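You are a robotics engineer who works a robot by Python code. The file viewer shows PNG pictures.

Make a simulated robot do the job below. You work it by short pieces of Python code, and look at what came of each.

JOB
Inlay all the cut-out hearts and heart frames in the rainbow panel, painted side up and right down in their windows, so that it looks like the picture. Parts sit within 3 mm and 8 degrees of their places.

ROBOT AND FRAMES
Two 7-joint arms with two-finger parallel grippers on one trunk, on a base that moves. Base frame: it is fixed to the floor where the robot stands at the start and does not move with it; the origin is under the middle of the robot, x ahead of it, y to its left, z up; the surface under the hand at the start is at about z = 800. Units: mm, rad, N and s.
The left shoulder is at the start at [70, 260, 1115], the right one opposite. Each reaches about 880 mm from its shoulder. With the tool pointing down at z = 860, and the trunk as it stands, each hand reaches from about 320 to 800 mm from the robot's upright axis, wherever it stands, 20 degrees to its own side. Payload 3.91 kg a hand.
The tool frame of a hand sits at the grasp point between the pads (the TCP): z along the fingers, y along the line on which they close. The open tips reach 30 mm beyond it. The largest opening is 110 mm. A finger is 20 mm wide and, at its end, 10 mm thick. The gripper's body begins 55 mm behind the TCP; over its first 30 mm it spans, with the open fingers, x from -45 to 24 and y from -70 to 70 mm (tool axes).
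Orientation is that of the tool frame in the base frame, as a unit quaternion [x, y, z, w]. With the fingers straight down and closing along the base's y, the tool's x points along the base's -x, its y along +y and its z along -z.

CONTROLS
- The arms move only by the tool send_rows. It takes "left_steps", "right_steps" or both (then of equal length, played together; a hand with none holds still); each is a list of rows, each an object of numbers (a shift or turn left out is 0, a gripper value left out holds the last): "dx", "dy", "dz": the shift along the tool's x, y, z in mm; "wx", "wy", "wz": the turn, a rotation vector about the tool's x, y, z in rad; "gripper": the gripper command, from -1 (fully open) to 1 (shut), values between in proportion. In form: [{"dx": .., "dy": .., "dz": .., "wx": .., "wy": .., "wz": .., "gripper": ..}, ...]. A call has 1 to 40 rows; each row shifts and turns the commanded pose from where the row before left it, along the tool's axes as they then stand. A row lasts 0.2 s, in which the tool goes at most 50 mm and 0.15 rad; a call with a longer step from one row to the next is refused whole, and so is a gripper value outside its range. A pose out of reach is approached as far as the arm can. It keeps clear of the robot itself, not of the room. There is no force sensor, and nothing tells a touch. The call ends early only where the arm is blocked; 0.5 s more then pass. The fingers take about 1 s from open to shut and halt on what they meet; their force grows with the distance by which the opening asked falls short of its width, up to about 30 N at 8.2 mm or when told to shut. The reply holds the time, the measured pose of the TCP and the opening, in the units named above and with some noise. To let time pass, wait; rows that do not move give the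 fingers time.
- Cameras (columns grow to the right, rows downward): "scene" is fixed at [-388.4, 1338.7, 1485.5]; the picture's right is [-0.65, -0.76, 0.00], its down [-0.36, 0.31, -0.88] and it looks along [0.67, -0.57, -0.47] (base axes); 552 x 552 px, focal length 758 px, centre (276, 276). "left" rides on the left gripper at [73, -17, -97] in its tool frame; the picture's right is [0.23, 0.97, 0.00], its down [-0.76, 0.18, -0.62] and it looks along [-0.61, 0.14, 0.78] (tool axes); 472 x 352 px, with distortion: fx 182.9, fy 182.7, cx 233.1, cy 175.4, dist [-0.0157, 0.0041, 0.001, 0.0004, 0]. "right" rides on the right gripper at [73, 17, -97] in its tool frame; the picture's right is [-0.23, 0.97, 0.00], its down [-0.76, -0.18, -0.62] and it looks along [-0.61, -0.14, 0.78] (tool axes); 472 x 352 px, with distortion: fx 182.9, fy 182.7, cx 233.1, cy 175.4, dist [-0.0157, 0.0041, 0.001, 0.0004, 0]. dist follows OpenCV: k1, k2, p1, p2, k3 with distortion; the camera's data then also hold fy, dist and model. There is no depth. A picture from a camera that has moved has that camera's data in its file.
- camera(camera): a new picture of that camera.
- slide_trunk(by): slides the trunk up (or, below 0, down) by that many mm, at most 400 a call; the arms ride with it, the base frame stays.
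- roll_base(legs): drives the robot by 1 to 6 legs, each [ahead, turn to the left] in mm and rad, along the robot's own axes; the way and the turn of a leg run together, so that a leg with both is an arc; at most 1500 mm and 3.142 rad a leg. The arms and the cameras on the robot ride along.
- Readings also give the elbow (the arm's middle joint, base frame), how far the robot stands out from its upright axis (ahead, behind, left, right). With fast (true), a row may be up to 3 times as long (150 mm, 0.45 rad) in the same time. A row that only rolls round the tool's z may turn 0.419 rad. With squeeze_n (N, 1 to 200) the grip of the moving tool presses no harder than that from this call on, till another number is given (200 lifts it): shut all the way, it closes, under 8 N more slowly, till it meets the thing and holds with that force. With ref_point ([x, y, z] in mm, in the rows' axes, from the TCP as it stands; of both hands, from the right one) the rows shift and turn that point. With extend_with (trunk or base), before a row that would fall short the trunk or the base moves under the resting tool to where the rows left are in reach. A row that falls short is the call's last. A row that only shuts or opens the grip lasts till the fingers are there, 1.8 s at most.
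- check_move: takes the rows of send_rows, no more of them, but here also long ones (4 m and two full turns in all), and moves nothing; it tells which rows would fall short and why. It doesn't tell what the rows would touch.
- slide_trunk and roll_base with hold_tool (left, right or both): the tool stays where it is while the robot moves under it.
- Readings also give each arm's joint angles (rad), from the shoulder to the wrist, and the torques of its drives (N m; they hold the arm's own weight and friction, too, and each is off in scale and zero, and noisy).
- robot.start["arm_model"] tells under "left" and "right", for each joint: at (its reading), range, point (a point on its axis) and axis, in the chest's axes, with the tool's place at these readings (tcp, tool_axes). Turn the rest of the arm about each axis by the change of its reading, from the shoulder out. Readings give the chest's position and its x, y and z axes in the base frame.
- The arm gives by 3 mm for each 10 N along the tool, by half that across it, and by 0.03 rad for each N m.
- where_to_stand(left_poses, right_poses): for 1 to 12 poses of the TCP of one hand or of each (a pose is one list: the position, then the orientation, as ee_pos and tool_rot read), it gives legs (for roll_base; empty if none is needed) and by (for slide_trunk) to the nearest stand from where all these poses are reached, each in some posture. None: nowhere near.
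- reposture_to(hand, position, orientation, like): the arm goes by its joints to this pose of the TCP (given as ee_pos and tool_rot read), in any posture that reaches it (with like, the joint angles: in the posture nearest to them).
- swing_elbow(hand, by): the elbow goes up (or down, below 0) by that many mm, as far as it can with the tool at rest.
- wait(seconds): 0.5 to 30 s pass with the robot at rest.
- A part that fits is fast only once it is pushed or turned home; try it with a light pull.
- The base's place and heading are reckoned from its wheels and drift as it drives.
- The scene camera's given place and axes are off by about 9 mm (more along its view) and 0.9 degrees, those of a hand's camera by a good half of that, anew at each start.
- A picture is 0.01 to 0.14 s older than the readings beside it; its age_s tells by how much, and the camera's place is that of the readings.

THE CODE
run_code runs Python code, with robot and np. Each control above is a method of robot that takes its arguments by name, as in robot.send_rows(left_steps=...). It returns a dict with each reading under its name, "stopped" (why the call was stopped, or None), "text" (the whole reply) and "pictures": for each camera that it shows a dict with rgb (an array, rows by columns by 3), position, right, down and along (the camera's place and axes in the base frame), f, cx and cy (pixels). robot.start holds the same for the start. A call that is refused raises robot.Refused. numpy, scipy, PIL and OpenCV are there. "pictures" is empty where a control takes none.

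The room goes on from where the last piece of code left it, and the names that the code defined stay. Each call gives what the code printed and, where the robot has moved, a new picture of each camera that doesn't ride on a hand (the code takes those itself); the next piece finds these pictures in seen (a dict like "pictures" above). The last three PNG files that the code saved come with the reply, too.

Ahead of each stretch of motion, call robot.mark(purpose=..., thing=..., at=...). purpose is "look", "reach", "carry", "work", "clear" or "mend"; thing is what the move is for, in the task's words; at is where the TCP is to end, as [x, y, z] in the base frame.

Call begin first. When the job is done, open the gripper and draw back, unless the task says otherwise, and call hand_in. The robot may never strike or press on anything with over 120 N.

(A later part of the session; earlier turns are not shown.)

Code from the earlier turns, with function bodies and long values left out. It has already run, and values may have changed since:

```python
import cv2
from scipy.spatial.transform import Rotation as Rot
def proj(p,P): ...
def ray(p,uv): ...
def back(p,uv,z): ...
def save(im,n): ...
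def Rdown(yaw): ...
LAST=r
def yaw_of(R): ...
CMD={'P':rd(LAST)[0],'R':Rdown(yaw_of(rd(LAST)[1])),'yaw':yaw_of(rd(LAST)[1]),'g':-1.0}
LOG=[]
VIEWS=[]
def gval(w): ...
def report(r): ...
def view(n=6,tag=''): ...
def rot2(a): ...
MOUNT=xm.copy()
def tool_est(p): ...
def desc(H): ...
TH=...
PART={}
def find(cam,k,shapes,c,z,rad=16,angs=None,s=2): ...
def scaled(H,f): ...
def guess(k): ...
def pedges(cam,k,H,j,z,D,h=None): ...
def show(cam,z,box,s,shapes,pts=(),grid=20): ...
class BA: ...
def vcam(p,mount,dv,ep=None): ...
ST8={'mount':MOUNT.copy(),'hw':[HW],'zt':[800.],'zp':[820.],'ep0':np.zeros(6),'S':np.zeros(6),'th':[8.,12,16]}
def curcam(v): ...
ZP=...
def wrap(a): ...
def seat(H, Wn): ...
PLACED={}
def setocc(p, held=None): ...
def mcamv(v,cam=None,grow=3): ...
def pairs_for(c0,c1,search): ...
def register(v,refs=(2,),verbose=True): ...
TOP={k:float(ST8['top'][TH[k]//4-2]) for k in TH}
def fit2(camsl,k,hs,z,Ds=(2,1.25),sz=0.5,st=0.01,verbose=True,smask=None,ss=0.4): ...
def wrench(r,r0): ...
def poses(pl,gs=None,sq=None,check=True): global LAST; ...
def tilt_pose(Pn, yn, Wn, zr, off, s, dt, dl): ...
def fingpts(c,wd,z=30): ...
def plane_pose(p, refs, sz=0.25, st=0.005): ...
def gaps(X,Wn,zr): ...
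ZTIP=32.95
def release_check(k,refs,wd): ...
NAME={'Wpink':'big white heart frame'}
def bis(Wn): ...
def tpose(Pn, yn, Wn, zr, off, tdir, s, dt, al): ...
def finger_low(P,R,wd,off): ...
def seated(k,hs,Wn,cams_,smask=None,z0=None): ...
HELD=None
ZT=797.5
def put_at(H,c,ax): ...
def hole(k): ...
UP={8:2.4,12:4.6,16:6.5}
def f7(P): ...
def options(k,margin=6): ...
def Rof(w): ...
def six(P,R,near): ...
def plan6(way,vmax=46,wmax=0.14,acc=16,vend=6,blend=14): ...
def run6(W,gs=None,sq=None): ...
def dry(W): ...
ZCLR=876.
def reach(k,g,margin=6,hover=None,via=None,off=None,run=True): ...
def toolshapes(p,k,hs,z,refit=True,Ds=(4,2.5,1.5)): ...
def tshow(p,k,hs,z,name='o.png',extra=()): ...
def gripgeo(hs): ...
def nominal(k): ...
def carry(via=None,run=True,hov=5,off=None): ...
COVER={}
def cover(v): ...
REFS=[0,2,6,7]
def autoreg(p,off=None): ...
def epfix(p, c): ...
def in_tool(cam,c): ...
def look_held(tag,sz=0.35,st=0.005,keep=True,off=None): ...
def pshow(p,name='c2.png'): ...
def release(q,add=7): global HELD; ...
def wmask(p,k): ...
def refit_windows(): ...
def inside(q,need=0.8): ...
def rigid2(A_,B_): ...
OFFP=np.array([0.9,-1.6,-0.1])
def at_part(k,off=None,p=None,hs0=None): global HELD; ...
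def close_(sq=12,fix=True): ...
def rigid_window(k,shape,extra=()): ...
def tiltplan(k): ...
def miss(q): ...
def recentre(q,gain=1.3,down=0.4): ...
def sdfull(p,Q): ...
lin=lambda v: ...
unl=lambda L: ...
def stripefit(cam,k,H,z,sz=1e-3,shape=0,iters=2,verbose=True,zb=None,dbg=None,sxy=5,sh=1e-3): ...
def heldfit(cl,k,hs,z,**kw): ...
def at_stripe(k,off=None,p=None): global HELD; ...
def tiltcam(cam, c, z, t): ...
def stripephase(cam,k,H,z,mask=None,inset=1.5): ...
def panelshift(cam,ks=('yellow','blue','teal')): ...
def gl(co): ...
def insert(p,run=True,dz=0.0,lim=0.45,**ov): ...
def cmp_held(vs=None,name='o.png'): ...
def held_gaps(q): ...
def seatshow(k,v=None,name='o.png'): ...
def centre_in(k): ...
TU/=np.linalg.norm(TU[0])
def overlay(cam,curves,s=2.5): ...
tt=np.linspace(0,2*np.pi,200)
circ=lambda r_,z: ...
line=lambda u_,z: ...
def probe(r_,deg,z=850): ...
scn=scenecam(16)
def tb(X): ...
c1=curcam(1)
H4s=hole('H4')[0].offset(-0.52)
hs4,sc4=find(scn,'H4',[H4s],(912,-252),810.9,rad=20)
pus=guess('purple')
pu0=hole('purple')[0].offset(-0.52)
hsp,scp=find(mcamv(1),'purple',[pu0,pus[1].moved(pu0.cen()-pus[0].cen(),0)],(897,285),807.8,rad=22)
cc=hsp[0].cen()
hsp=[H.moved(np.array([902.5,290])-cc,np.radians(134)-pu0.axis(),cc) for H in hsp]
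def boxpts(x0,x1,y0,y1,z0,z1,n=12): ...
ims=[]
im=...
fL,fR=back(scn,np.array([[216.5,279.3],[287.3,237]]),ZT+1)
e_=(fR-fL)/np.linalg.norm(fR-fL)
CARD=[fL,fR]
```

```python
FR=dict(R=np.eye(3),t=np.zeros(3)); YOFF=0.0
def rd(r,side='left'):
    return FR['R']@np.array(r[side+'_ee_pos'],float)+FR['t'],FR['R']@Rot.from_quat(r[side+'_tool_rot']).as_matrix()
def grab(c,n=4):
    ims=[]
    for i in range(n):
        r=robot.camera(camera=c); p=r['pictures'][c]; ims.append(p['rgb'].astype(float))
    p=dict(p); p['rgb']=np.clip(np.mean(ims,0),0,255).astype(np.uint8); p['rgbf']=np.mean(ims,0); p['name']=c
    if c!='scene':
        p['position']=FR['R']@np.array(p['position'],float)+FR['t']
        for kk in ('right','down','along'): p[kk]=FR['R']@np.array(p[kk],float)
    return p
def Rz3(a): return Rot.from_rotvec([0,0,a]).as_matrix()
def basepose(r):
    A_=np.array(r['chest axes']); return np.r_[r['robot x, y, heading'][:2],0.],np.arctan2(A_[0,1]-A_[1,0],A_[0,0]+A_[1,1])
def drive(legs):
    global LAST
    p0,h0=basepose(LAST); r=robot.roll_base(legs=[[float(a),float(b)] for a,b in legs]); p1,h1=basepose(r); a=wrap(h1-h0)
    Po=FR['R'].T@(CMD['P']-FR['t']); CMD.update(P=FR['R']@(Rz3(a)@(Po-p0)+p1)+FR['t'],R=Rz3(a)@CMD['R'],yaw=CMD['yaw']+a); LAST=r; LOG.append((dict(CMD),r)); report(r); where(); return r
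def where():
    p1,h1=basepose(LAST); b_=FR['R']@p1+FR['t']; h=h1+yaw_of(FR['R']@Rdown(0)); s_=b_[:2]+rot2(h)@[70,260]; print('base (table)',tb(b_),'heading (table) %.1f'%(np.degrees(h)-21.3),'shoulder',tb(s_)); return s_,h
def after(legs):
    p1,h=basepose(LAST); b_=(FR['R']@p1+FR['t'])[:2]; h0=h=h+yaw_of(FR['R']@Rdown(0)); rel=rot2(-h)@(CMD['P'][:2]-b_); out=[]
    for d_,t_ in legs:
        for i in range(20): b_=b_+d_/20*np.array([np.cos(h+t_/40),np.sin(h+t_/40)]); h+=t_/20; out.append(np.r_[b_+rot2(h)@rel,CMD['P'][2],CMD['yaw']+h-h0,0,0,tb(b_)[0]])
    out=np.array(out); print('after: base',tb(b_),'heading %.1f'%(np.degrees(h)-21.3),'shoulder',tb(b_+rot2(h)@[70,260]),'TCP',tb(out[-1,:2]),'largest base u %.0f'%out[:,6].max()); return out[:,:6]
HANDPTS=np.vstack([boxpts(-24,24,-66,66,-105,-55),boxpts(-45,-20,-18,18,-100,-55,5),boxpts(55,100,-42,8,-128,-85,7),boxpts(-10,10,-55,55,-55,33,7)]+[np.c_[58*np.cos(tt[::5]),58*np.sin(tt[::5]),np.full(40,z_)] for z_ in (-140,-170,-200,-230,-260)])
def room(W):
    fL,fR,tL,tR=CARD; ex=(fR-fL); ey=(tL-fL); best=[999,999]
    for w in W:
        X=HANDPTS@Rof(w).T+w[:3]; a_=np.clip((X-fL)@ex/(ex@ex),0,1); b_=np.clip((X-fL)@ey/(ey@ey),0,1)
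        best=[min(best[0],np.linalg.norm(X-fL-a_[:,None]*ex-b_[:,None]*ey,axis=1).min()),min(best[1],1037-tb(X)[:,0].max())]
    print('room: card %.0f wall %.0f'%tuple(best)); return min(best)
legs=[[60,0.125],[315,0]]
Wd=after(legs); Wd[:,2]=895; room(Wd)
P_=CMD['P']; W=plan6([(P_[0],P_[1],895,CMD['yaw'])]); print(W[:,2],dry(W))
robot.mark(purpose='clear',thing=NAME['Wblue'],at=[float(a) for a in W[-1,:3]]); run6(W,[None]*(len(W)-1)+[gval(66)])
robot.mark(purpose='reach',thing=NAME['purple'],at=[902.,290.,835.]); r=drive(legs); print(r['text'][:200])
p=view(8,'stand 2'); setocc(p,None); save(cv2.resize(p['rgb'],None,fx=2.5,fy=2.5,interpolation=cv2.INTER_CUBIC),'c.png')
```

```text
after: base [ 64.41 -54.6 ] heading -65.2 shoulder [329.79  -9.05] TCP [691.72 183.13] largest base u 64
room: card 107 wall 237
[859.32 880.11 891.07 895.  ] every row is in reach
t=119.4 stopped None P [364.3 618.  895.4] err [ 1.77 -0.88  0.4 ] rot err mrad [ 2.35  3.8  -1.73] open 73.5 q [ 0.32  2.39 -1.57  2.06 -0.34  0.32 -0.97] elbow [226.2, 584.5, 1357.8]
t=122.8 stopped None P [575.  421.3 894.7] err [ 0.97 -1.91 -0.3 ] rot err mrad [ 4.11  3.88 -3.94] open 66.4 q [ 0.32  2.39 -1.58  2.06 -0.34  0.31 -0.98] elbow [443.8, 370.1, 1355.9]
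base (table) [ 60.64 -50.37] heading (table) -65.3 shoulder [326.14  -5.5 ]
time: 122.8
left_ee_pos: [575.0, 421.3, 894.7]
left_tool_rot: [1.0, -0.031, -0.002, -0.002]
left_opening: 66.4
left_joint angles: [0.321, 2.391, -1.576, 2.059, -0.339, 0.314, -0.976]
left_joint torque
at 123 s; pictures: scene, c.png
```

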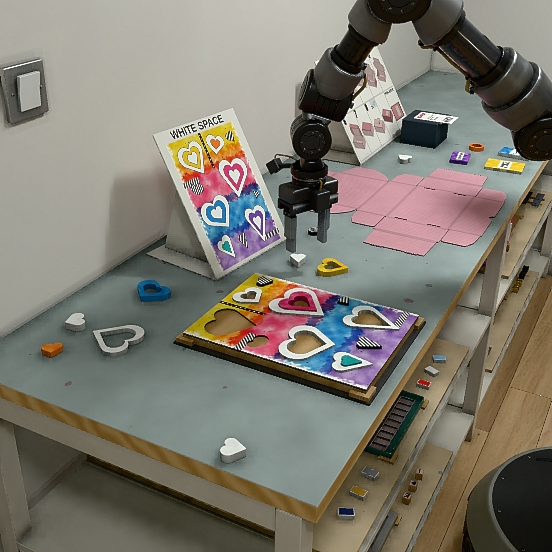

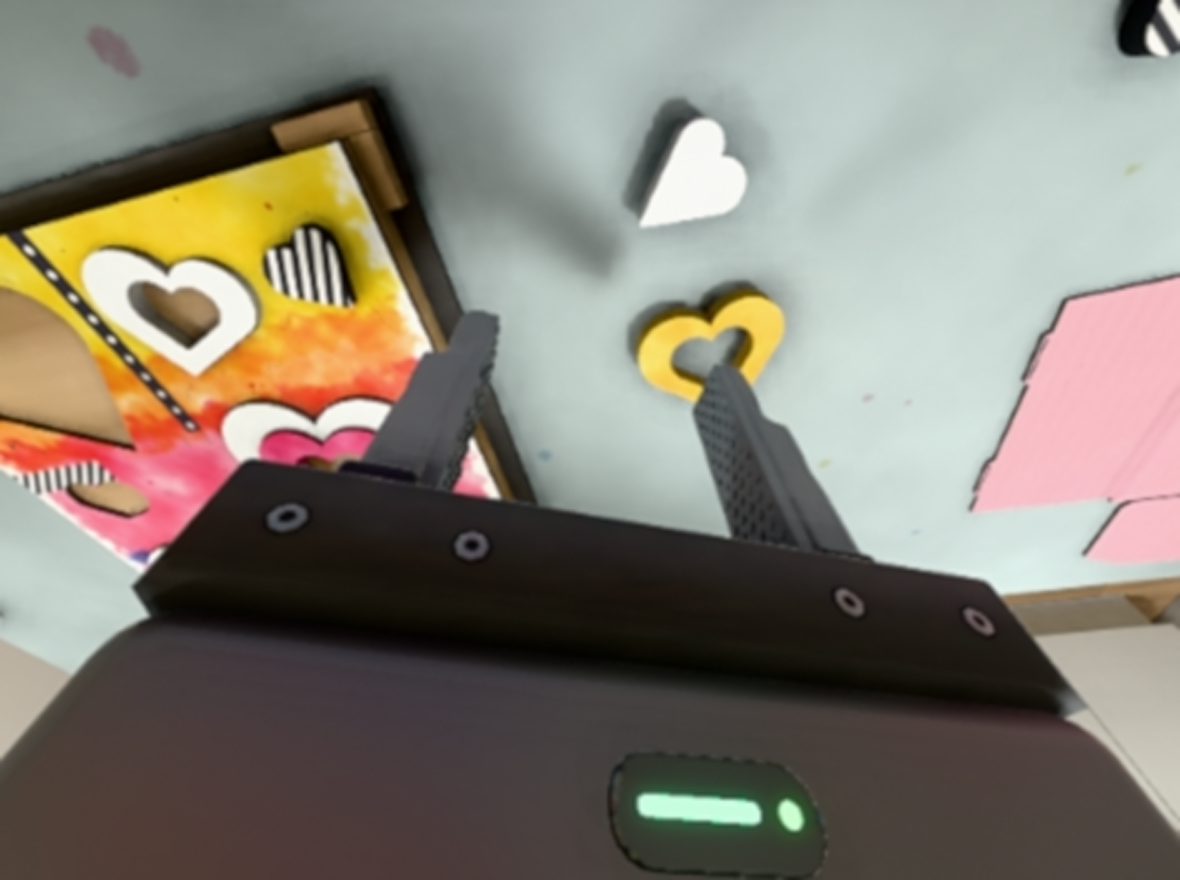

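```python
def regwide(v,refs):
    p=VIEWS[v]
    for search in (12,5,1.5):
        b=BA(); b.var('d',ST8.get(('v',v),np.zeros(6)),[8,8,.7,.0015,.0015,.02],np.zeros(6)); c1=mcamv(v)
        for r_ in refs:
            c0=mcamv(r_); o=pairs_for(c0,c1,search)
            if o is None: continue
            Pw=back(c0,o[0],ZP)
            b.add(['d'],lambda d,o=o,Pw=Pw:np.einsum('nij,nj->ni',o[2],(back(vcam(p,MOUNT,d,None),o[1],ZP)-Pw)[:,:2]).ravel()/1.5,name='pair%s'%r_)
        b.solve(6); ST8['v',v]=b.x['d']; print(search,b.stats(),b.x['d']*[1,1,1,1e3,1e3,1e3],'sd',b.sd['d']*[1,1,1,1e3,1e3,1e3])
    return mcamv(v)
def applyfix(p,d,a):
    # the readings of picture p and all later ones are turned by a about the TCP and shifted by d
    P0=tool_est(p)[0]; Rc=Rz3(a); tc=P0+np.r_[d,0]-Rc@P0; FR.update(R=Rc@FR['R'],t=Rc@FR['t']+tc); CMD.update(P=Rc@CMD['P']+tc,R=Rc@CMD['R'],yaw=CMD['yaw']+a)
    p['tcp']=Rc@p['tcp']+tc; p['Rt']=Rc@p['Rt']; p['position']=Rc@p['position']+tc
    for kk in ('right','down','along'): p[kk]=Rc@p[kk]
    p['cmd']=dict(CMD); p.pop('TE',None); COVER.pop(p['id'],None); ST8['v',p['id']]=np.zeros(6)
def reanchor(p,refs=None,typ=(1.0,-0.2)):
    v=p['id']; cv=cover(v); refs=refs or list(dict.fromkeys(sorted(REFS,key=lambda r_:-np.minimum(cover(r_),cv).sum())[:3]+[2])); regwide(v,refs); dv=ST8['v',v].copy()
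    applyfix(p,dv[:2]-np.array(typ),dv[5]); ST8['v',v]=np.r_[typ,dv[2:5],0]; c=register(v,refs); where(); return c
v=p['id']; cv=cover(v); refs=list(dict.fromkeys(sorted(REFS,key=lambda r_:-np.minimum(cover(r_),cv).sum())[:3]+[2])); print(REFS,refs)
c=regwide(v,refs)
save(show(c,807.8,(500,720,300,620),4,[(H,d_['z'],(255,0,0)) for d_ in PLACED.values() for H in d_['hs']]+[(H,TOP[q_],(255,0,0)) for q_ in ('H3','yellow') for H in PART[q_]],[]),'o.png')
```

```text
[0, 2, 6, 7, 23, 28, 34, 39, 44, 49, 54, 59, 64] [34, 28, 44, 2]
12 {'prior': (6, 0.68), 'pair34': (18, 0.7), 'pair28': (10, 0.75), 'pair44': (4, 0.27), 'pair2': (30, 2.14)} [ 6.59 -0.69 -0.78 -1.12  0.02  3.31] sd [0.24 0.14 0.38 1.2  1.19 0.97]
5 {'prior': (6, 0.87), 'pair34': (30, 0.58), 'pair28': (20, 1.38), 'pair44': (6, 0.58), 'pair2': (30, 2.03)} [ 6.53 -0.94 -0.25 -2.06 -2.17  3.2 ] sd [0.15 0.1  0.27 0.86 0.85 0.45]
1.5 {'prior': (6, 0.82), 'pair34': (34, 0.6), 'pair28': (22, 1.13), 'pair44': (12, 0.64), 'pair2': (38, 1.46)} [ 6.72 -1.   -0.19 -2.01 -1.61  3.67] sd [0.16 0.09 0.26 0.82 0.83 0.44]
at 123 s; pictures: o.png
```

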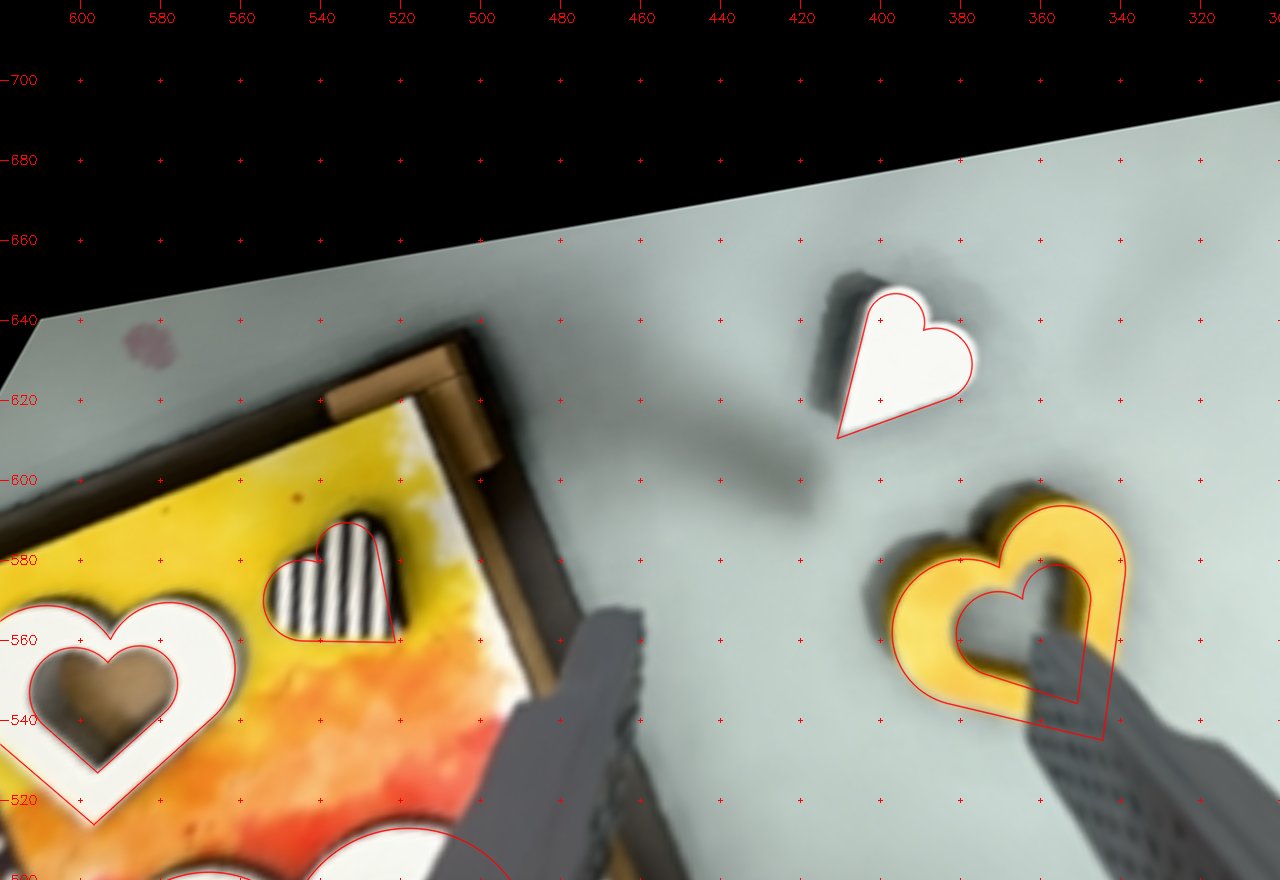

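```python
ST8['v',v]=np.zeros(6); c=reanchor(p,refs)
def wt(u,v,z,yaw): return tuple(np.array([u,v],float)@TU)+(z,yaw)
def reach(k,g,margin=6,hover=None,via=None,off=None,run=True,blend=14,zh=None):
    off=OFFP if off is None else off
    zg=ZT+ZTIP+UP[TH[k]]; T=np.r_[g['P'],zg]-off; y=g['yaw']-YOFF; P=CMD['P']; above=np.linalg.norm(T[:2]-P[:2])<25 and P[2]>ZCLR-15
    way=([(P[0],P[1],ZCLR+4,CMD['yaw'])] if P[2]<ZCLR-15 else [])+(via or [])+[(T[0],T[1],(zh or ZCLR-4) if not above else zg+20,y)]+([(T[0],T[1],T[2],y)] if hover is None else [])
    W=plan6(way,blend=blend); gs=[gval(min(g['w']+2*margin,110)) if (w[2]>ZCLR-6 or i>3 or above) else None for i,w in enumerate(W)]
    if not run: print(len(W),dry(W)); room(W); return W
    robot.mark(purpose='reach',thing=NAME[k],at=[float(a) for a in W[-1,:3]+off]); run6(W,gs)
k='purple'; op=options(k)
```

```text
12 {'prior': (6, 0.68), 'pair34': (18, 0.7), 'pair28': (10, 0.75), 'pair44': (4, 0.27), 'pair2': (30, 2.14)} [ 6.59 -0.69 -0.78 -1.12  0.02  3.31] sd [0.24 0.14 0.38 1.2  1.19 0.97]
5 {'prior': (6, 0.87), 'pair34': (30, 0.58), 'pair28': (20, 1.38), 'pair44': (6, 0.58), 'pair2': (30, 2.03)} [ 6.53 -0.94 -0.25 -2.06 -2.17  3.2 ] sd [0.15 0.1  0.27 0.86 0.85 0.45]
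1.5 {'prior': (6, 0.82), 'pair34': (34, 0.6), 'pair28': (22, 1.13), 'pair44': (12, 0.64), 'pair2': (38, 1.46)} [ 6.72 -1.   -0.19 -2.01 -1.61  3.67] sd [0.16 0.09 0.26 0.82 0.83 0.44]
reg 65 {'prior': (6, 1.11), 'pair34': (34, 0.62), 'pair28': (22, 1.13), 'pair44': (12, 0.62), 'pair2': (38, 1.49)} dv [ 0.95 -0.19 -0.26 -1.8  -1.69 -0.09] sd [0.15 0.09 0.26 0.81 0.82 0.42] true-cmd [ 2.16 -3.19 -0.6 ] [ 0.71  1.87 -3.4 ]
base (table) [ 66.54 -55.5 ] heading (table) -65.1 shoulder [331.87  -9.65]
purple 0 cam on lobe side yaw -1.35 -> -3.38 q7 1.6 -> -1.8 w 52.2 foot 40/51 off 3.0 table 99.0  panel 35.7 Wpink
purple 1 cam on tip side yaw 1.79 -> -0.24 q7 4.7 -> 1.4 w 52.2 foot 40/51 off 3.0 table 99.0  panel 35.9 Wpink
purple 2 cam on tip side yaw -3.48 -> -5.51 q7 -0.5 -> -3.9 w 51.0 foot 41/54 off 3.3 table 99.0  panel 22.8 S_tiny
purple 3 cam on lobe side yaw -0.34 -> -2.37 q7 2.6 -> -0.8 w 51.0 foot 41/54 off 3.3 table 99.0  panel 22.8 S_tiny
at 123 s; pictures: none, as the robot has not moved
```

```python
g=op[3]; print(g['P'],tb(g['P']))
via=[wt(715,20,890,-2.1),wt(790,-85,885,-1.1),wt(880,-85,882,-0.45)]
W=reach(k,g,margin=7,hover=True,via=via,run=False,blend=40,zh=876); print(np.c_[tb(W),W[:,2:4]])
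if 'every row' in dry(W) and room(W)>20:
    reach(k,g,margin=7,hover=True,via=via,blend=40,zh=876); p=view(10,'purple above'); setocc(p,None); ST8['v',p['id']]=np.r_[1.0,-0.2,0,0,0,0]
    save(cv2.resize(p['rgb'],None,fx=2.5,fy=2.5,interpolation=cv2.INTER_CUBIC),'c.png')
    save(show(curcam(p['id']),TOP[k],(850,950,235,335),10,[(H,TOP[k],(255,0,0)) for H in PART[k]],[]),'o.png')
```

```text
[900.99 295.78] [946.88 -51.75]
25 every row is in reach
room: card 19 wall 29
[[694.14 178.66 894.87  -3.17]
 [695.64 167.25 894.52  -3.09]
 [698.08 148.72 893.95  -2.97]
 [700.77 128.23 893.32  -2.83]
 [703.47 107.73 892.69  -2.69]
 [706.16  87.24 892.06  -2.55]
 [708.85  66.75 891.43  -2.41]
 [711.55  46.25 890.81  -2.28]
 [715.61  26.84 890.17  -2.14]
 [723.42  10.37 889.5   -2.  ]
 [732.87  -4.8  888.81  -1.86]
 [743.11 -19.35 888.13  -1.73]
 [753.45 -33.83 887.44  -1.59]
 [763.79 -48.3  886.75  -1.45]
 [774.13 -62.78 886.06  -1.31]
 [784.79 -76.71 885.37  -1.17]
 [799.31 -84.26 884.71  -1.04]
 [817.95 -85.   884.07  -0.9 ]
 [837.04 -85.   883.43  -0.76]
 [857.57 -84.   882.64  -0.62]
 [883.68 -79.18 881.25  -0.48]
 [913.53 -67.35 878.98  -0.39]
 [932.81 -57.2  877.24  -0.36]
 [942.98 -51.85 876.33  -0.34]
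 [946.62 -49.93 876.    -0.34]]
room: card 19 wall 29
at 123 s; pictures: scene
```

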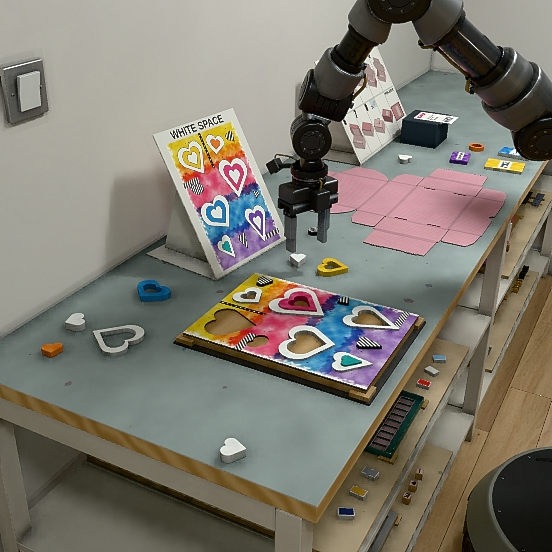

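```python
g2=dict(g,P=g['P']+np.array([-8,-16.])@TU)
W=reach(k,g2,margin=7,hover=True,via=via,run=False,blend=40,zh=876)
if 'every row' in dry(W) and room(W)>25:
    reach(k,g2,margin=7,hover=True,via=via,blend=40,zh=876); p=view(10,'purple above'); setocc(p,None); ST8['v',p['id']]=np.r_[1.0,-0.2,0,0,0,0]
    cu=curcam(p['id']); tl=np.linspace(0,1,60)[:,None]
    save(overlay(cu,[(CARD[1]+(CARD[3]-CARD[1])*tl,(255,0,0)),(CARD[1]+(CARD[0]-CARD[1])*tl,(255,0,0)),(line(1037,797.5),(255,0,255))]),'c.png')
    save(show(cu,TOP[k],(850,950,235,335),10,[(H,TOP[k],(255,0,0)) for H in PART[k]],[]),'o.png')
```

```text
25 every row is in reach
room: card 35 wall 37
room: card 35 wall 37
t=128.0 stopped None P [900.55 275.67 874.4 ] err [ 2.1  -3.89 -1.6 ] rot err mrad [-0.98  6.25 -5.23] open 65.4 q [-0.82  2.06 -0.07  1.01 -0.86  0.75  1.92] elbow [644.2, 250.4, 1212.0]
at 128 s; pictures: scene, c.png, o.png
```

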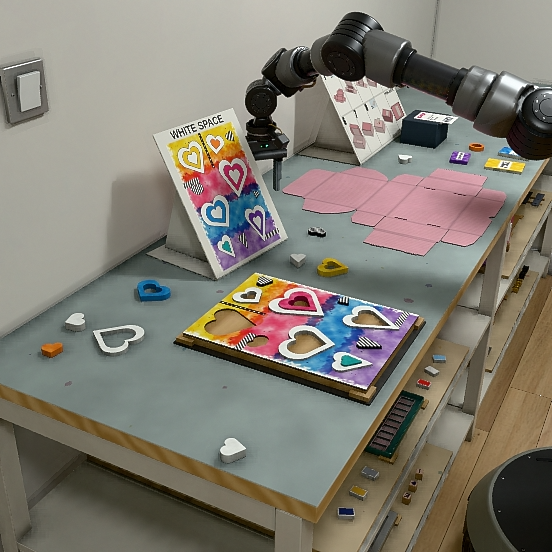

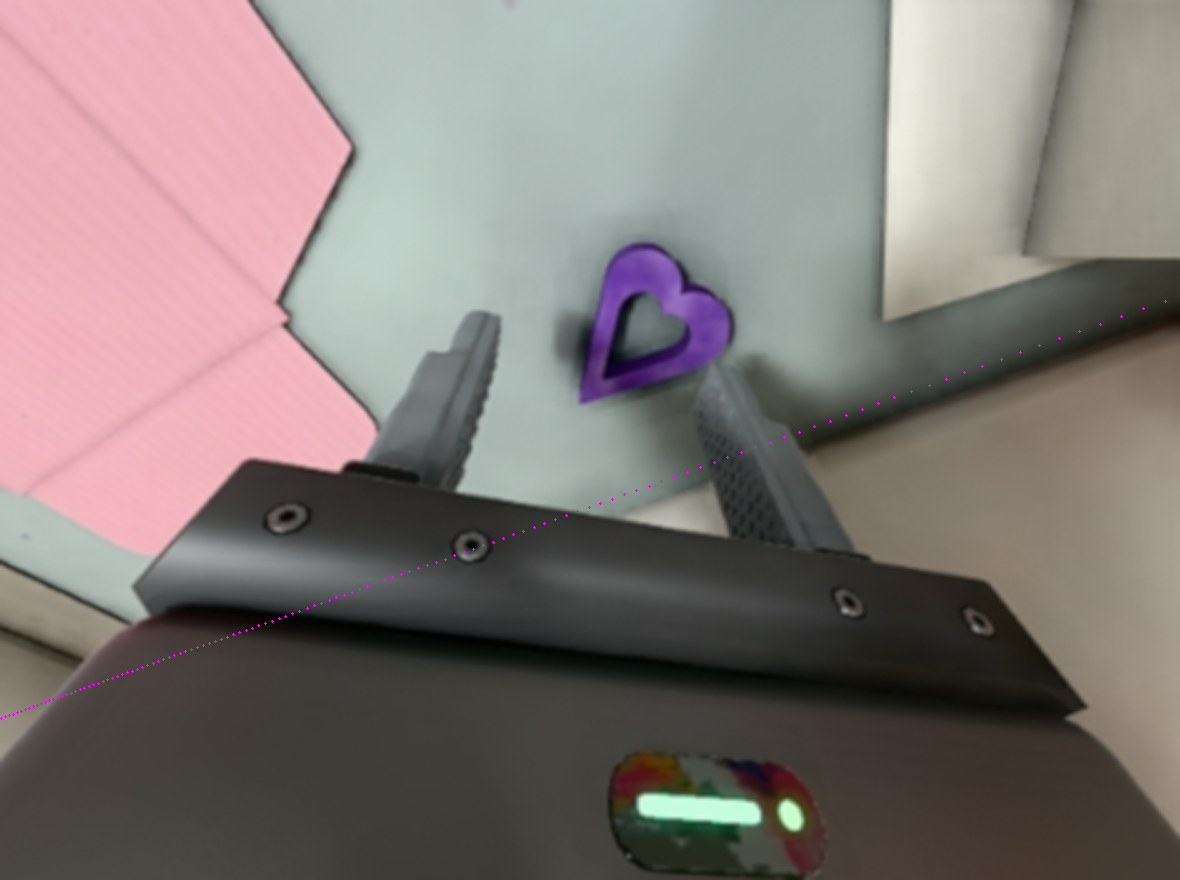

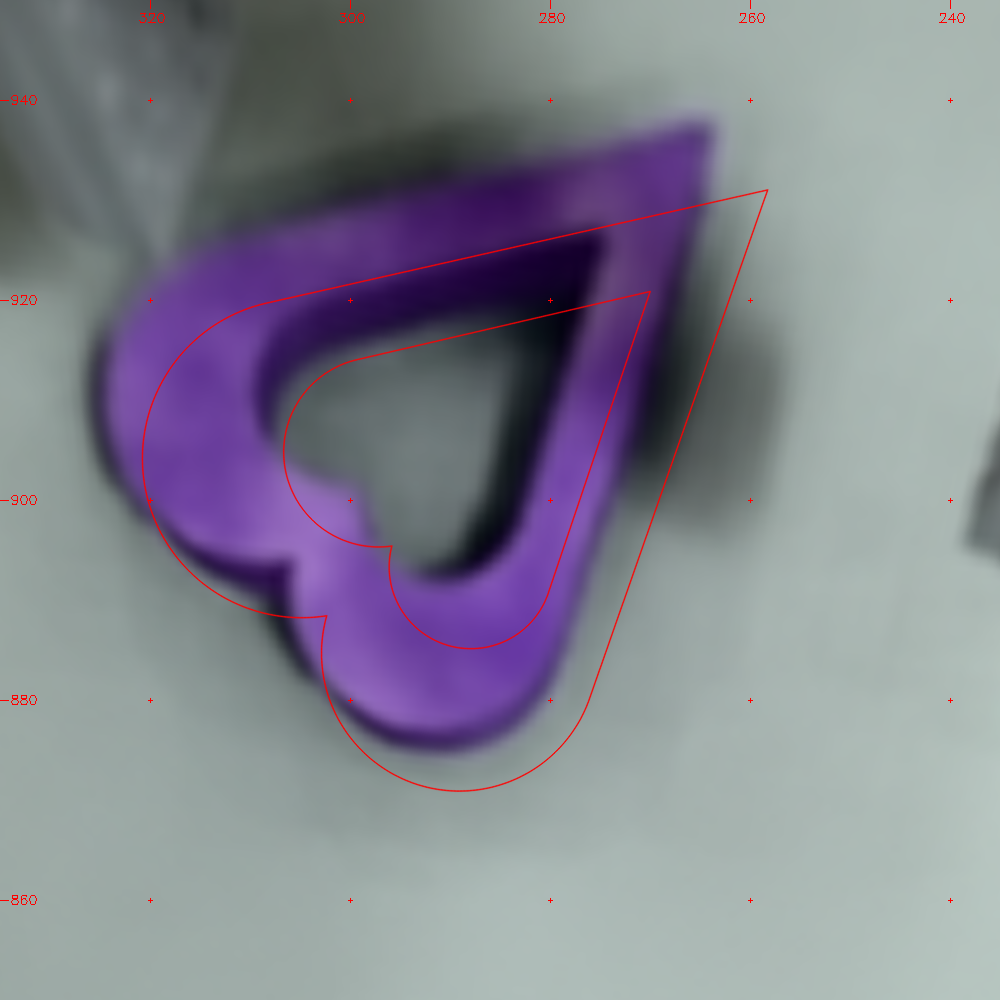

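```python
hs_=[H.moved(np.array([6,3.5]),0.02,PART[k][0].cen()) for H in PART[k]]; cm=mcamv(p['id'])
hs_[1]=scaled(hs_[0],0.55)
hs_,x,obs=fit2([cm],k,hs_[:1],TOP[k],Ds=(4,2.5,1.5),sz=1.0,st=0.002); hs_=[hs_[0],scaled(hs_[0],0.55)]
for D in (4,3,2,1.5):
    H=hs_[1].copy(); e=pedges(cm,k,H,1,TOP[k],D); rr=H.fit(e['idx'],e['Q'],(e['k']/0.3)**2*0.2,prior=2); hs_[1]=H
print(desc(hs_[0]),desc(hs_[1]),desc(PART['H3'][0])); PART[k]=hs_
save(show(cu,TOP[k],(850,950,235,335),10,[(H,TOP[k],(255,0,0)) for H in PART[k]],[]),'o.png')
print('plate corner',tb(back(cu,np.array([[885/2.5,321/2.5],[892/2.5,0]]),ZT+1)))
g=options(k)[3]; offp=cu['P']-CMD['P']; print(offp,tb(g['P'])); W=reach(k,g,margin=6,off=offp,run=False); print(W[:,:4])
for nm,sl in (('body',slice(0,144)),('box',slice(144,204)),('cam',slice(204,288)),('fing',slice(288,372)),('wrist',slice(372,None))):
    HP=HANDPTS; HANDPTS=HP[sl]; print(nm,end=' '); room([np.r_[g['P'],z_,g['yaw'],0,0] for z_ in (835,860,880)]); HANDPTS=HP
```

```text
fit2 purple d [1.27 0.25] ang mrad 10.9 dz -2.03 tilt mrad [39.92 -0.1 ] n [197] sd [ 0.2   0.08  3.77  0.51 10.87  1.98]
cen [909.77 293.75] axis 135.8 c1 [ 52.17 -13.05] r1 15.93 c2 [54.36 11.91] r2 13.78 e [0. 0.] area 2229 cen [910.2  291.73] axis 135.9 c1 [30.21 -7.14] r1 9.70 c2 [31.7   6.66] r2 8.38 e [0. 0.] area 770 cen [628.98 395.09] axis -38.5 c1 [29.32 -7.59] r1 8.93 c2 [31.27  6.53] r2 7.09 e [0. 0.] area 685
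plate corner [[996.31  29.09]
 [896.75  40.86]]
purple 0 cam on lobe side yaw -1.32 -> -3.38 q7 1.6 -> -1.8 w 52.2 foot 40/51 off 3.0 table 99.0  panel 35.7 Wpink
purple 1 cam on tip side yaw 1.82 -> -0.24 q7 4.8 -> 1.4 w 52.2 foot 40/51 off 3.0 table 99.0  panel 35.9 Wpink
purple 2 cam on tip side yaw -3.45 -> -5.51 q7 -0.5 -> -3.9 w 51.0 foot 41/54 off 3.3 table 99.0  panel 22.8 S_tiny
purple 3 cam on lobe side yaw -0.31 -> -2.37 q7 2.7 -> -0.8 w 51.0 foot 41/54 off 3.3 table 99.0  panel 22.8 S_tiny
[ 2.66 -4.09 -1.58] [954.83 -50.88]
5 every row is in reach
room: card 11 wall 23
[[899.84 284.35 871.82  -0.33]
 [903.49 296.93 860.46  -0.31]
 [905.39 303.48 847.4   -0.31]
 [905.42 303.57 839.48  -0.31]
 [905.42 303.57 836.63  -0.31]]
body room: card 56 wall 22
box room: card 102 wall 36
cam room: card 16 wall 120
fing room: card 91 wall 40
wrist room: card 19 wall 24
at 128 s; pictures: scene, o.png
```

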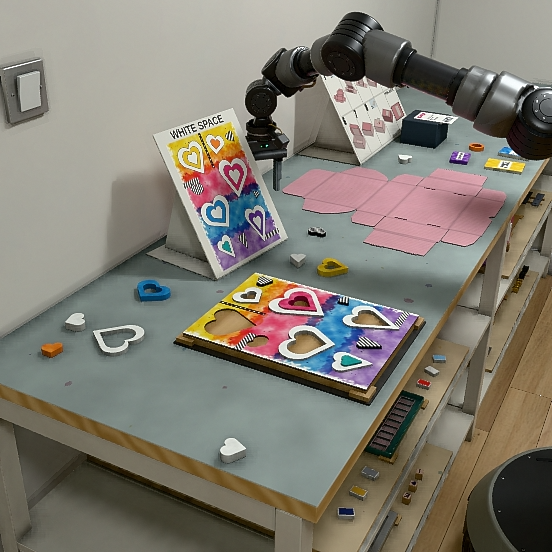

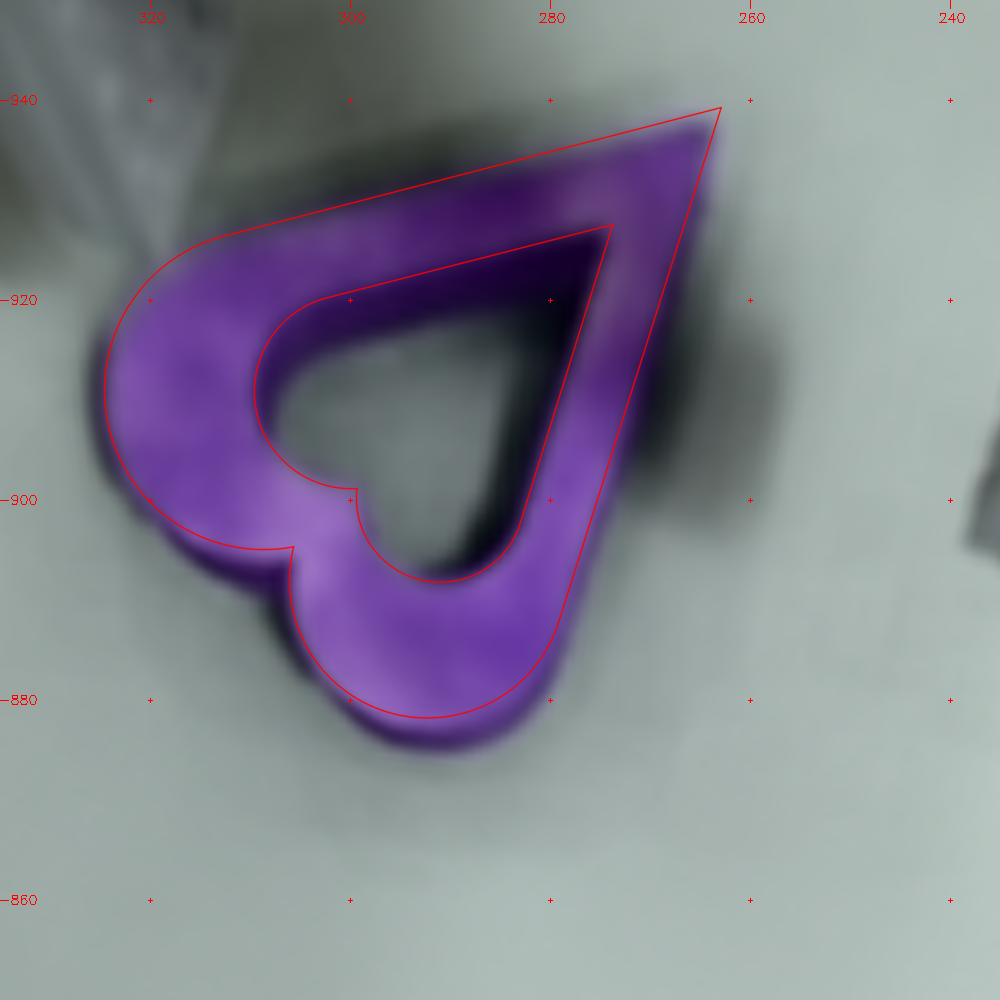

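```python
PART[k]=[H.moved(np.array([-0.9,0]),0) for H in PART[k]]; g=options(k)[3]
T=np.r_[g['P'],ZT+ZTIP+UP[12]]-offp; W=plan6([(T[0],T[1],T[2]+26,g['yaw']),(T[0],T[1],T[2],g['yaw'])],blend=9); print(W[:,:4],dry(W))
robot.mark(purpose='reach',thing=NAME[k],at=[float(a) for a in T+offp]); run6(W,[gval(63)]*len(W)); p=at_part(k,off=offp); print(seat(HELD['hs'][0],hole(k)[0]))
```

```text
purple 0 cam on lobe side yaw -1.32 -> -3.38 q7 1.6 -> -1.8 w 52.2 foot 40/51 off 3.0 table 99.0  panel 35.7 Wpink
purple 1 cam on tip side yaw 1.82 -> -0.24 q7 4.8 -> 1.4 w 52.2 foot 40/51 off 3.0 table 99.0  panel 35.9 Wpink
purple 2 cam on tip side yaw -3.45 -> -5.51 q7 -0.5 -> -3.9 w 51.0 foot 41/54 off 3.3 table 99.0  panel 22.8 S_tiny
purple 3 cam on lobe side yaw -0.31 -> -2.37 q7 2.6 -> -0.8 w 51.0 foot 41/54 off 3.3 table 99.0  panel 22.8 S_tiny
[[899.92 285.4  872.75  -0.33]
 [903.66 300.18 863.05  -0.31]
 [904.52 303.57 847.95  -0.31]
 [904.52 303.57 839.62  -0.31]
 [904.52 303.57 836.63  -0.31]] every row is in reach
t=130.2 stopped None P [906.16 300.09 835.1 ] err [ 1.64 -3.47 -1.53] rot err mrad [ 2.88  5.63 -3.55] open 63.4 q [-0.99  2.02 -0.01  0.91 -0.76  0.78  1.95] elbow [654.6, 251.9, 1179.5]
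fit2 purple d [ 0.66 -0.8 ] ang mrad 10.5 dz 0.00 tilt mrad [ 0. -0.] n [208, 107] sd [0.07 0.04 2.63 0.   0.01 0.01]
fit2 purple d [-0.3  -0.14] ang mrad 0.4 dz 0.24 tilt mrad [0.62 0.29] n [203] sd [0.11 0.05 2.35 0.19 2.15 1.98]
part higher than planned: by readings 0.20, by size 0.36, taken 0.19
part purple d [-0.14 -0.04] ang mrad 0.4 dz 0.00 tilt mrad [0. 0.] n 314 rms px 0.34
   0 204 / 224 rms 0.17 cen [ 3.82 -5.87] axis 154.0 c1 [ 52.12 -13.1 ] r1 16.00 c2 [54.59 11.95] r2 13.71 e [0. 0.] area 2234
   1 108 / 120 rms 0.10 cen [ 5.81 -7.26] axis 153.7 c1 [30.26 -7.35] r1 9.61 c2 [31.84  6.8 ] r2 8.22 e [0. 0.] area 769
grip centre off [ 0.47 -0.95] yaw off 0.010 width 51.0
(array([354.29, 478.89]), np.float64(-2.379699186400939), np.float64(0.4900822965603272), np.float64(0.040784720348798674))
at 130 s; pictures: scene, o.png
```

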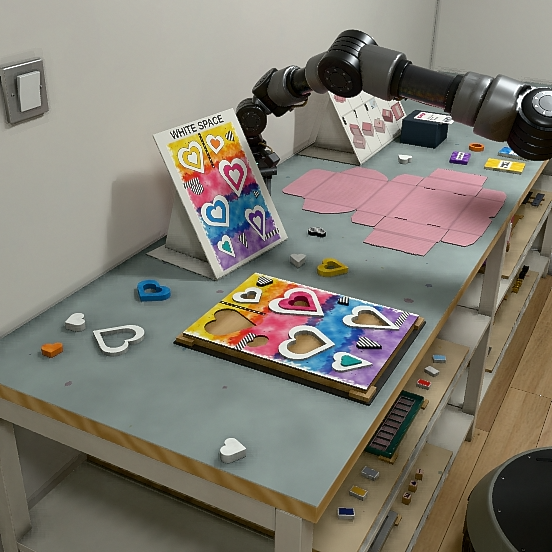

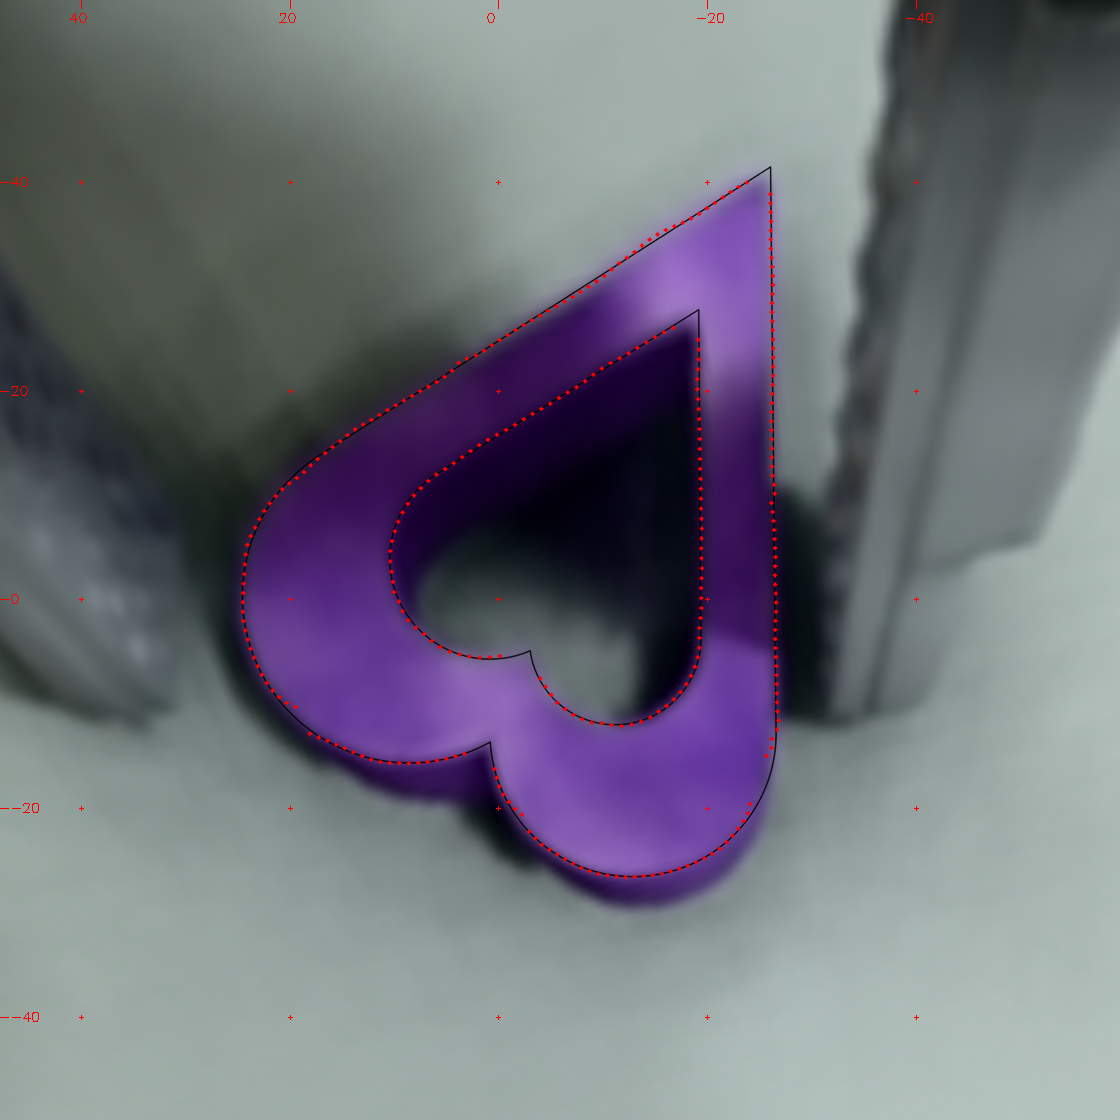

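```python
OFFW=np.array([2.3,-2.7,-0.3]); OFFP=np.array([2.2,-3.2,-0.6]); YOFF=-0.003
def carry(via=None,run=True,hov=5,off=None,blend=14):
    k=HELD['k']; Wn,zr=hole(k); Pn,yn,cl,sd_=nominal(k); tp=tiltplan(k); off=OFFW if off is None else off; print('play %.2f rms %.2f'%(cl,sd_),tp)
    P1,R1=tpose(Pn-off,yn-YOFF,Wn,zr,off,tp['b'],tp['s0'],-hov,tp['al']); w=six(P1,R1,yn); P=CMD['P']; zc=ZCLR+UP[TH[k]]
    way=([(P[0],P[1],zc+2,CMD['yaw'])] if P[2]<zc-12 else [])+(via or [])+[np.r_[w[:2],max(zc,w[2]+12),w[3:]],w]
    W=plan6(way,vend=6,blend=blend)
    if not run: print(len(W),dry(W)); room(W); return W
    robot.mark(purpose='carry',thing=NAME[k],at=[float(a) for a in Pn-[0,0,tp['d2']]]); run6(W)
p=close_(); HELD['yaw1']=g['yaw']+g['a']; via=[wt(880,-80,883,-0.4),wt(760,-65,883,-0.95)]; bl=[14,35,60,14]
W=carry(via=via,run=False,blend=bl); print(np.c_[tb(W),W[:,2:4]])
if 'every row' in dry(W) and abs(HELD['w']-50.4)<2 and room(W[3:])>14: carry(via=via,blend=bl); p=look_held('hover'); cmp_held(); insert(p,run=False)
```

```text
t=131.6 stopped None P [907.56 299.9  835.2 ] err [ 3.04 -3.67 -1.43] rot err mrad [ 0.9   5.93 -1.57] open 50.1 q [-1.    2.02 -0.01  0.9  -0.76  0.79  1.96] elbow [654.2, 248.9, 1178.0]
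fit2 purple d [0.01 0.09] ang mrad -12.2 dz 0.61 tilt mrad [ 1.96 -0.92] n [119, 108] sd [0.17 0.07 3.22 0.32 4.85 3.2 ]
grip centre off [0.54 0.63] yaw off -0.012 width 51.0
fingertips above underside 3.79
play 0.49 rms 0.04 {'al': np.float64(0.06539246168019158), 'd1': 2.4, 'd2': np.float64(2.993790899427805), 's0': 1.8571797405131025, 'sc': np.float64(-1.0754132180058233), 'b': array([-0.96, -0.26])}
21 every row is in reach
room: card 11 wall 24
[[953.   -45.78 845.85  -0.31]
 [952.73 -45.9  870.39  -0.31]
 [920.83 -60.86 882.78  -0.35]
 [879.52 -76.03 882.96  -0.42]
 [845.65 -75.71 883.    -0.56]
 [816.33 -72.04 883.    -0.69]
 [787.23 -67.1  882.99  -0.83]
 [759.74 -52.3  882.91  -0.96]
 [734.21 -25.62 882.75  -1.09]
 [710.12   9.79 882.52  -1.23]
 [686.13  45.77 882.29  -1.36]
 [662.13  81.75 882.06  -1.5 ]
 [638.14 117.73 881.84  -1.63]
 [614.15 153.7  881.61  -1.77]
 [590.15 189.68 881.38  -1.9 ]
 [566.16 225.66 881.15  -2.03]
 [542.17 261.64 880.92  -2.17]
 [523.54 289.56 880.63  -2.27]
 [511.99 306.88 878.08  -2.34]
 [508.89 311.53 869.96  -2.35]
 [508.89 311.53 865.93  -2.35]]
room: card 43 wall 94
play 0.49 rms 0.04 {'al': np.float64(0.06539246168019158), 'd1': 2.4, 'd2': np.float64(2.993790899427805), 's0': 1.8571797405131025, 'sc': np.float64(-1.0754132180058233), 'b': array([-0.96, -0.26])}
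t=136.3 stopped None P [362.72 472.9  868.5 ] err [ 1.77 -2.22  2.57] rot err mrad [ 1.2   3.54 -2.75] open 50.1 q [ 0.48  2.47 -2.48  2.22  0.21  0.1  -0.67] elbow [370.1, 397.0, 1357.1]
reg 69 {'prior': (6, 1.46), 'pair23': (70, 0.77), 'pair39': (62, 0.94), 'pair2': (66, 1.58)} dv [-0.26  1.87 -0.83 -0.7  -1.17 -2.74] sd [0.05 0.06 0.06 0.97 0.61 0.26] true-cmd [ 1.86 -0.33  0.67] [ 0.73  2.27 -4.23]
fit2 purple d [-0.09 -0.22] ang mrad 3.7 dz 0.03 tilt mrad [ 5.57 -1.17] n [90, 104, 76, 10] sd [0.11 0.08 4.4  0.19 5.47 4.68]
gap   [-0.84  3.7   3.71  3.72  2.86 -0.03 -2.39  1.6  -0.76 -2.79 -1.87 -0.93 -0.9  -0.87]
depth [ -6.39  -7.17  -7.95  -8.73  -9.55 -10.26 -10.29  -9.94 -10.27 -10.08  -9.3   -8.55  -7.82  -7.08]
offset at the part [ 1.75 -0.18  0.73] yaw -0.0042
fingers over rim [7.27 4.97 2.87 2.87 2.87 2.12 1.36 0.8 ]
at 136 s; pictures: scene, o.png
```

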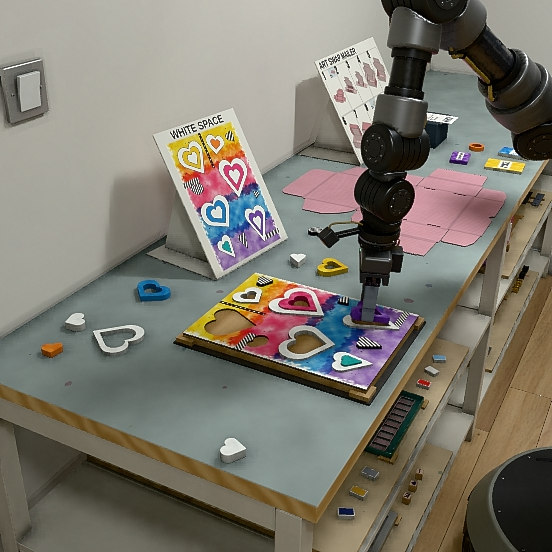

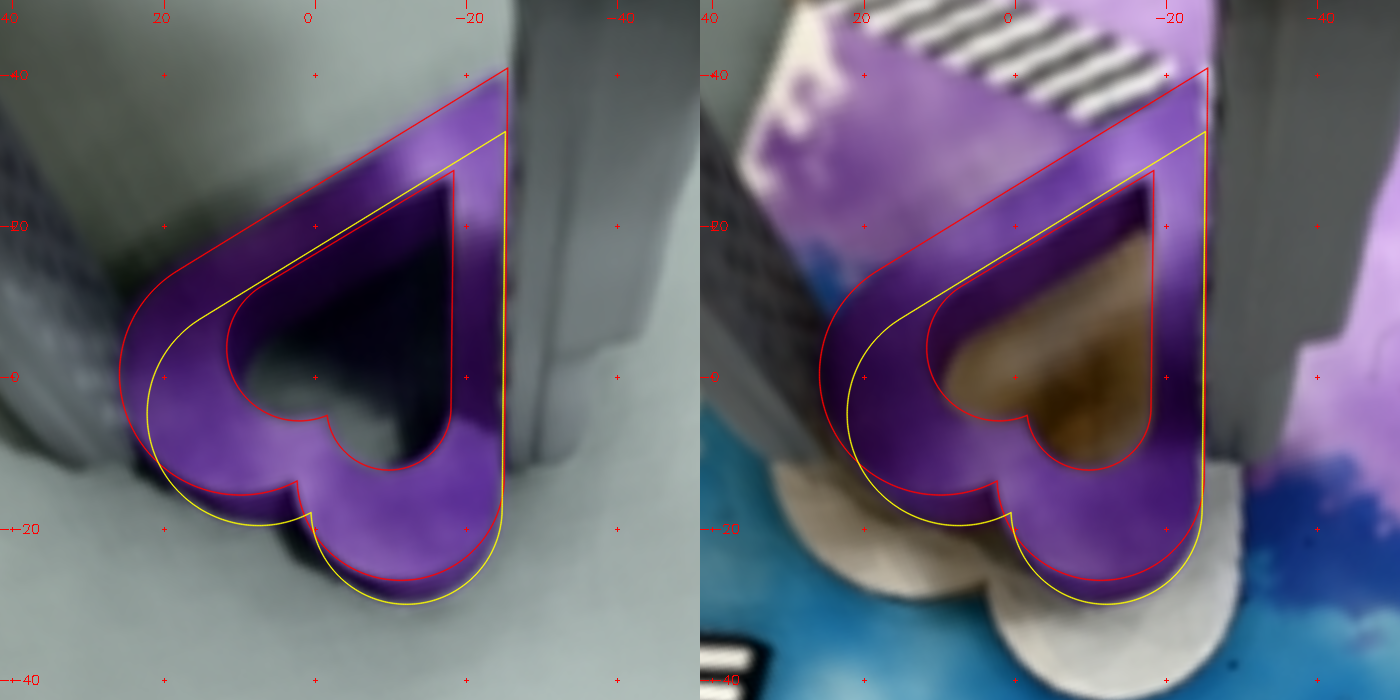

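```python
insert(p,dz=-0.3); q=look_held('in',sz=1,st=0.02,keep=False,off=p['off']); X=held_gaps(q); cmp_held()
```

```text
fingers over rim [7.27 4.97 2.87 2.87 2.87 2.12 1.36 1.1 ]
t=138.5 stopped None P [363.63 470.1  854.4 ] err [ 1.78 -2.33  0.33] rot err mrad [2.92 3.38 0.77] open 50.1 q [ 0.46  2.42 -2.45  2.21  0.17  0.1  -0.63] elbow [388.8, 403.2, 1347.4]
reg 70 {'prior': (6, 1.55), 'pair23': (68, 0.69), 'pair39': (56, 0.73), 'pair2': (62, 1.43)} dv [-0.05  1.26  0.78 -0.76 -1.47 -1.79] sd [0.04 0.04 0.05 0.89 0.56 0.27] true-cmd [ 1.4  -0.16  0.46] [ 2.77  1.14 -0.7 ]
fit2 purple d [0.21 0.14] ang mrad -1.3 dz -0.59 tilt mrad [ 5.95 -2.2 ] n [121, 108, 86, 12] sd [0.12 0.07 3.96 0.23 5.12 7.2 ]
gap   [-0.02  0.    0.03  0.05  0.56  1.25  1.24  1.83  1.34  1.01  0.24  0.12  0.14  0.16]
depth [3.22 3.33 3.43 3.53 3.64 3.7  3.68 3.62 3.65 3.6  3.5  3.43 3.36 3.29]
offset at the part [ 1.35 -0.04  0.48] yaw -0.0007
by the grip measurement:
gap   [ 0.08  0.23  0.27  0.31  0.8   1.26  1.02  1.76  1.32  0.76  0.04 -0.03  0.01  0.05]
depth [2.91 2.93 2.96 2.99 3.   2.99 2.94 2.92 2.9  2.86 2.84 2.86 2.87 2.89]
at 138 s; pictures: scene, o.png
```

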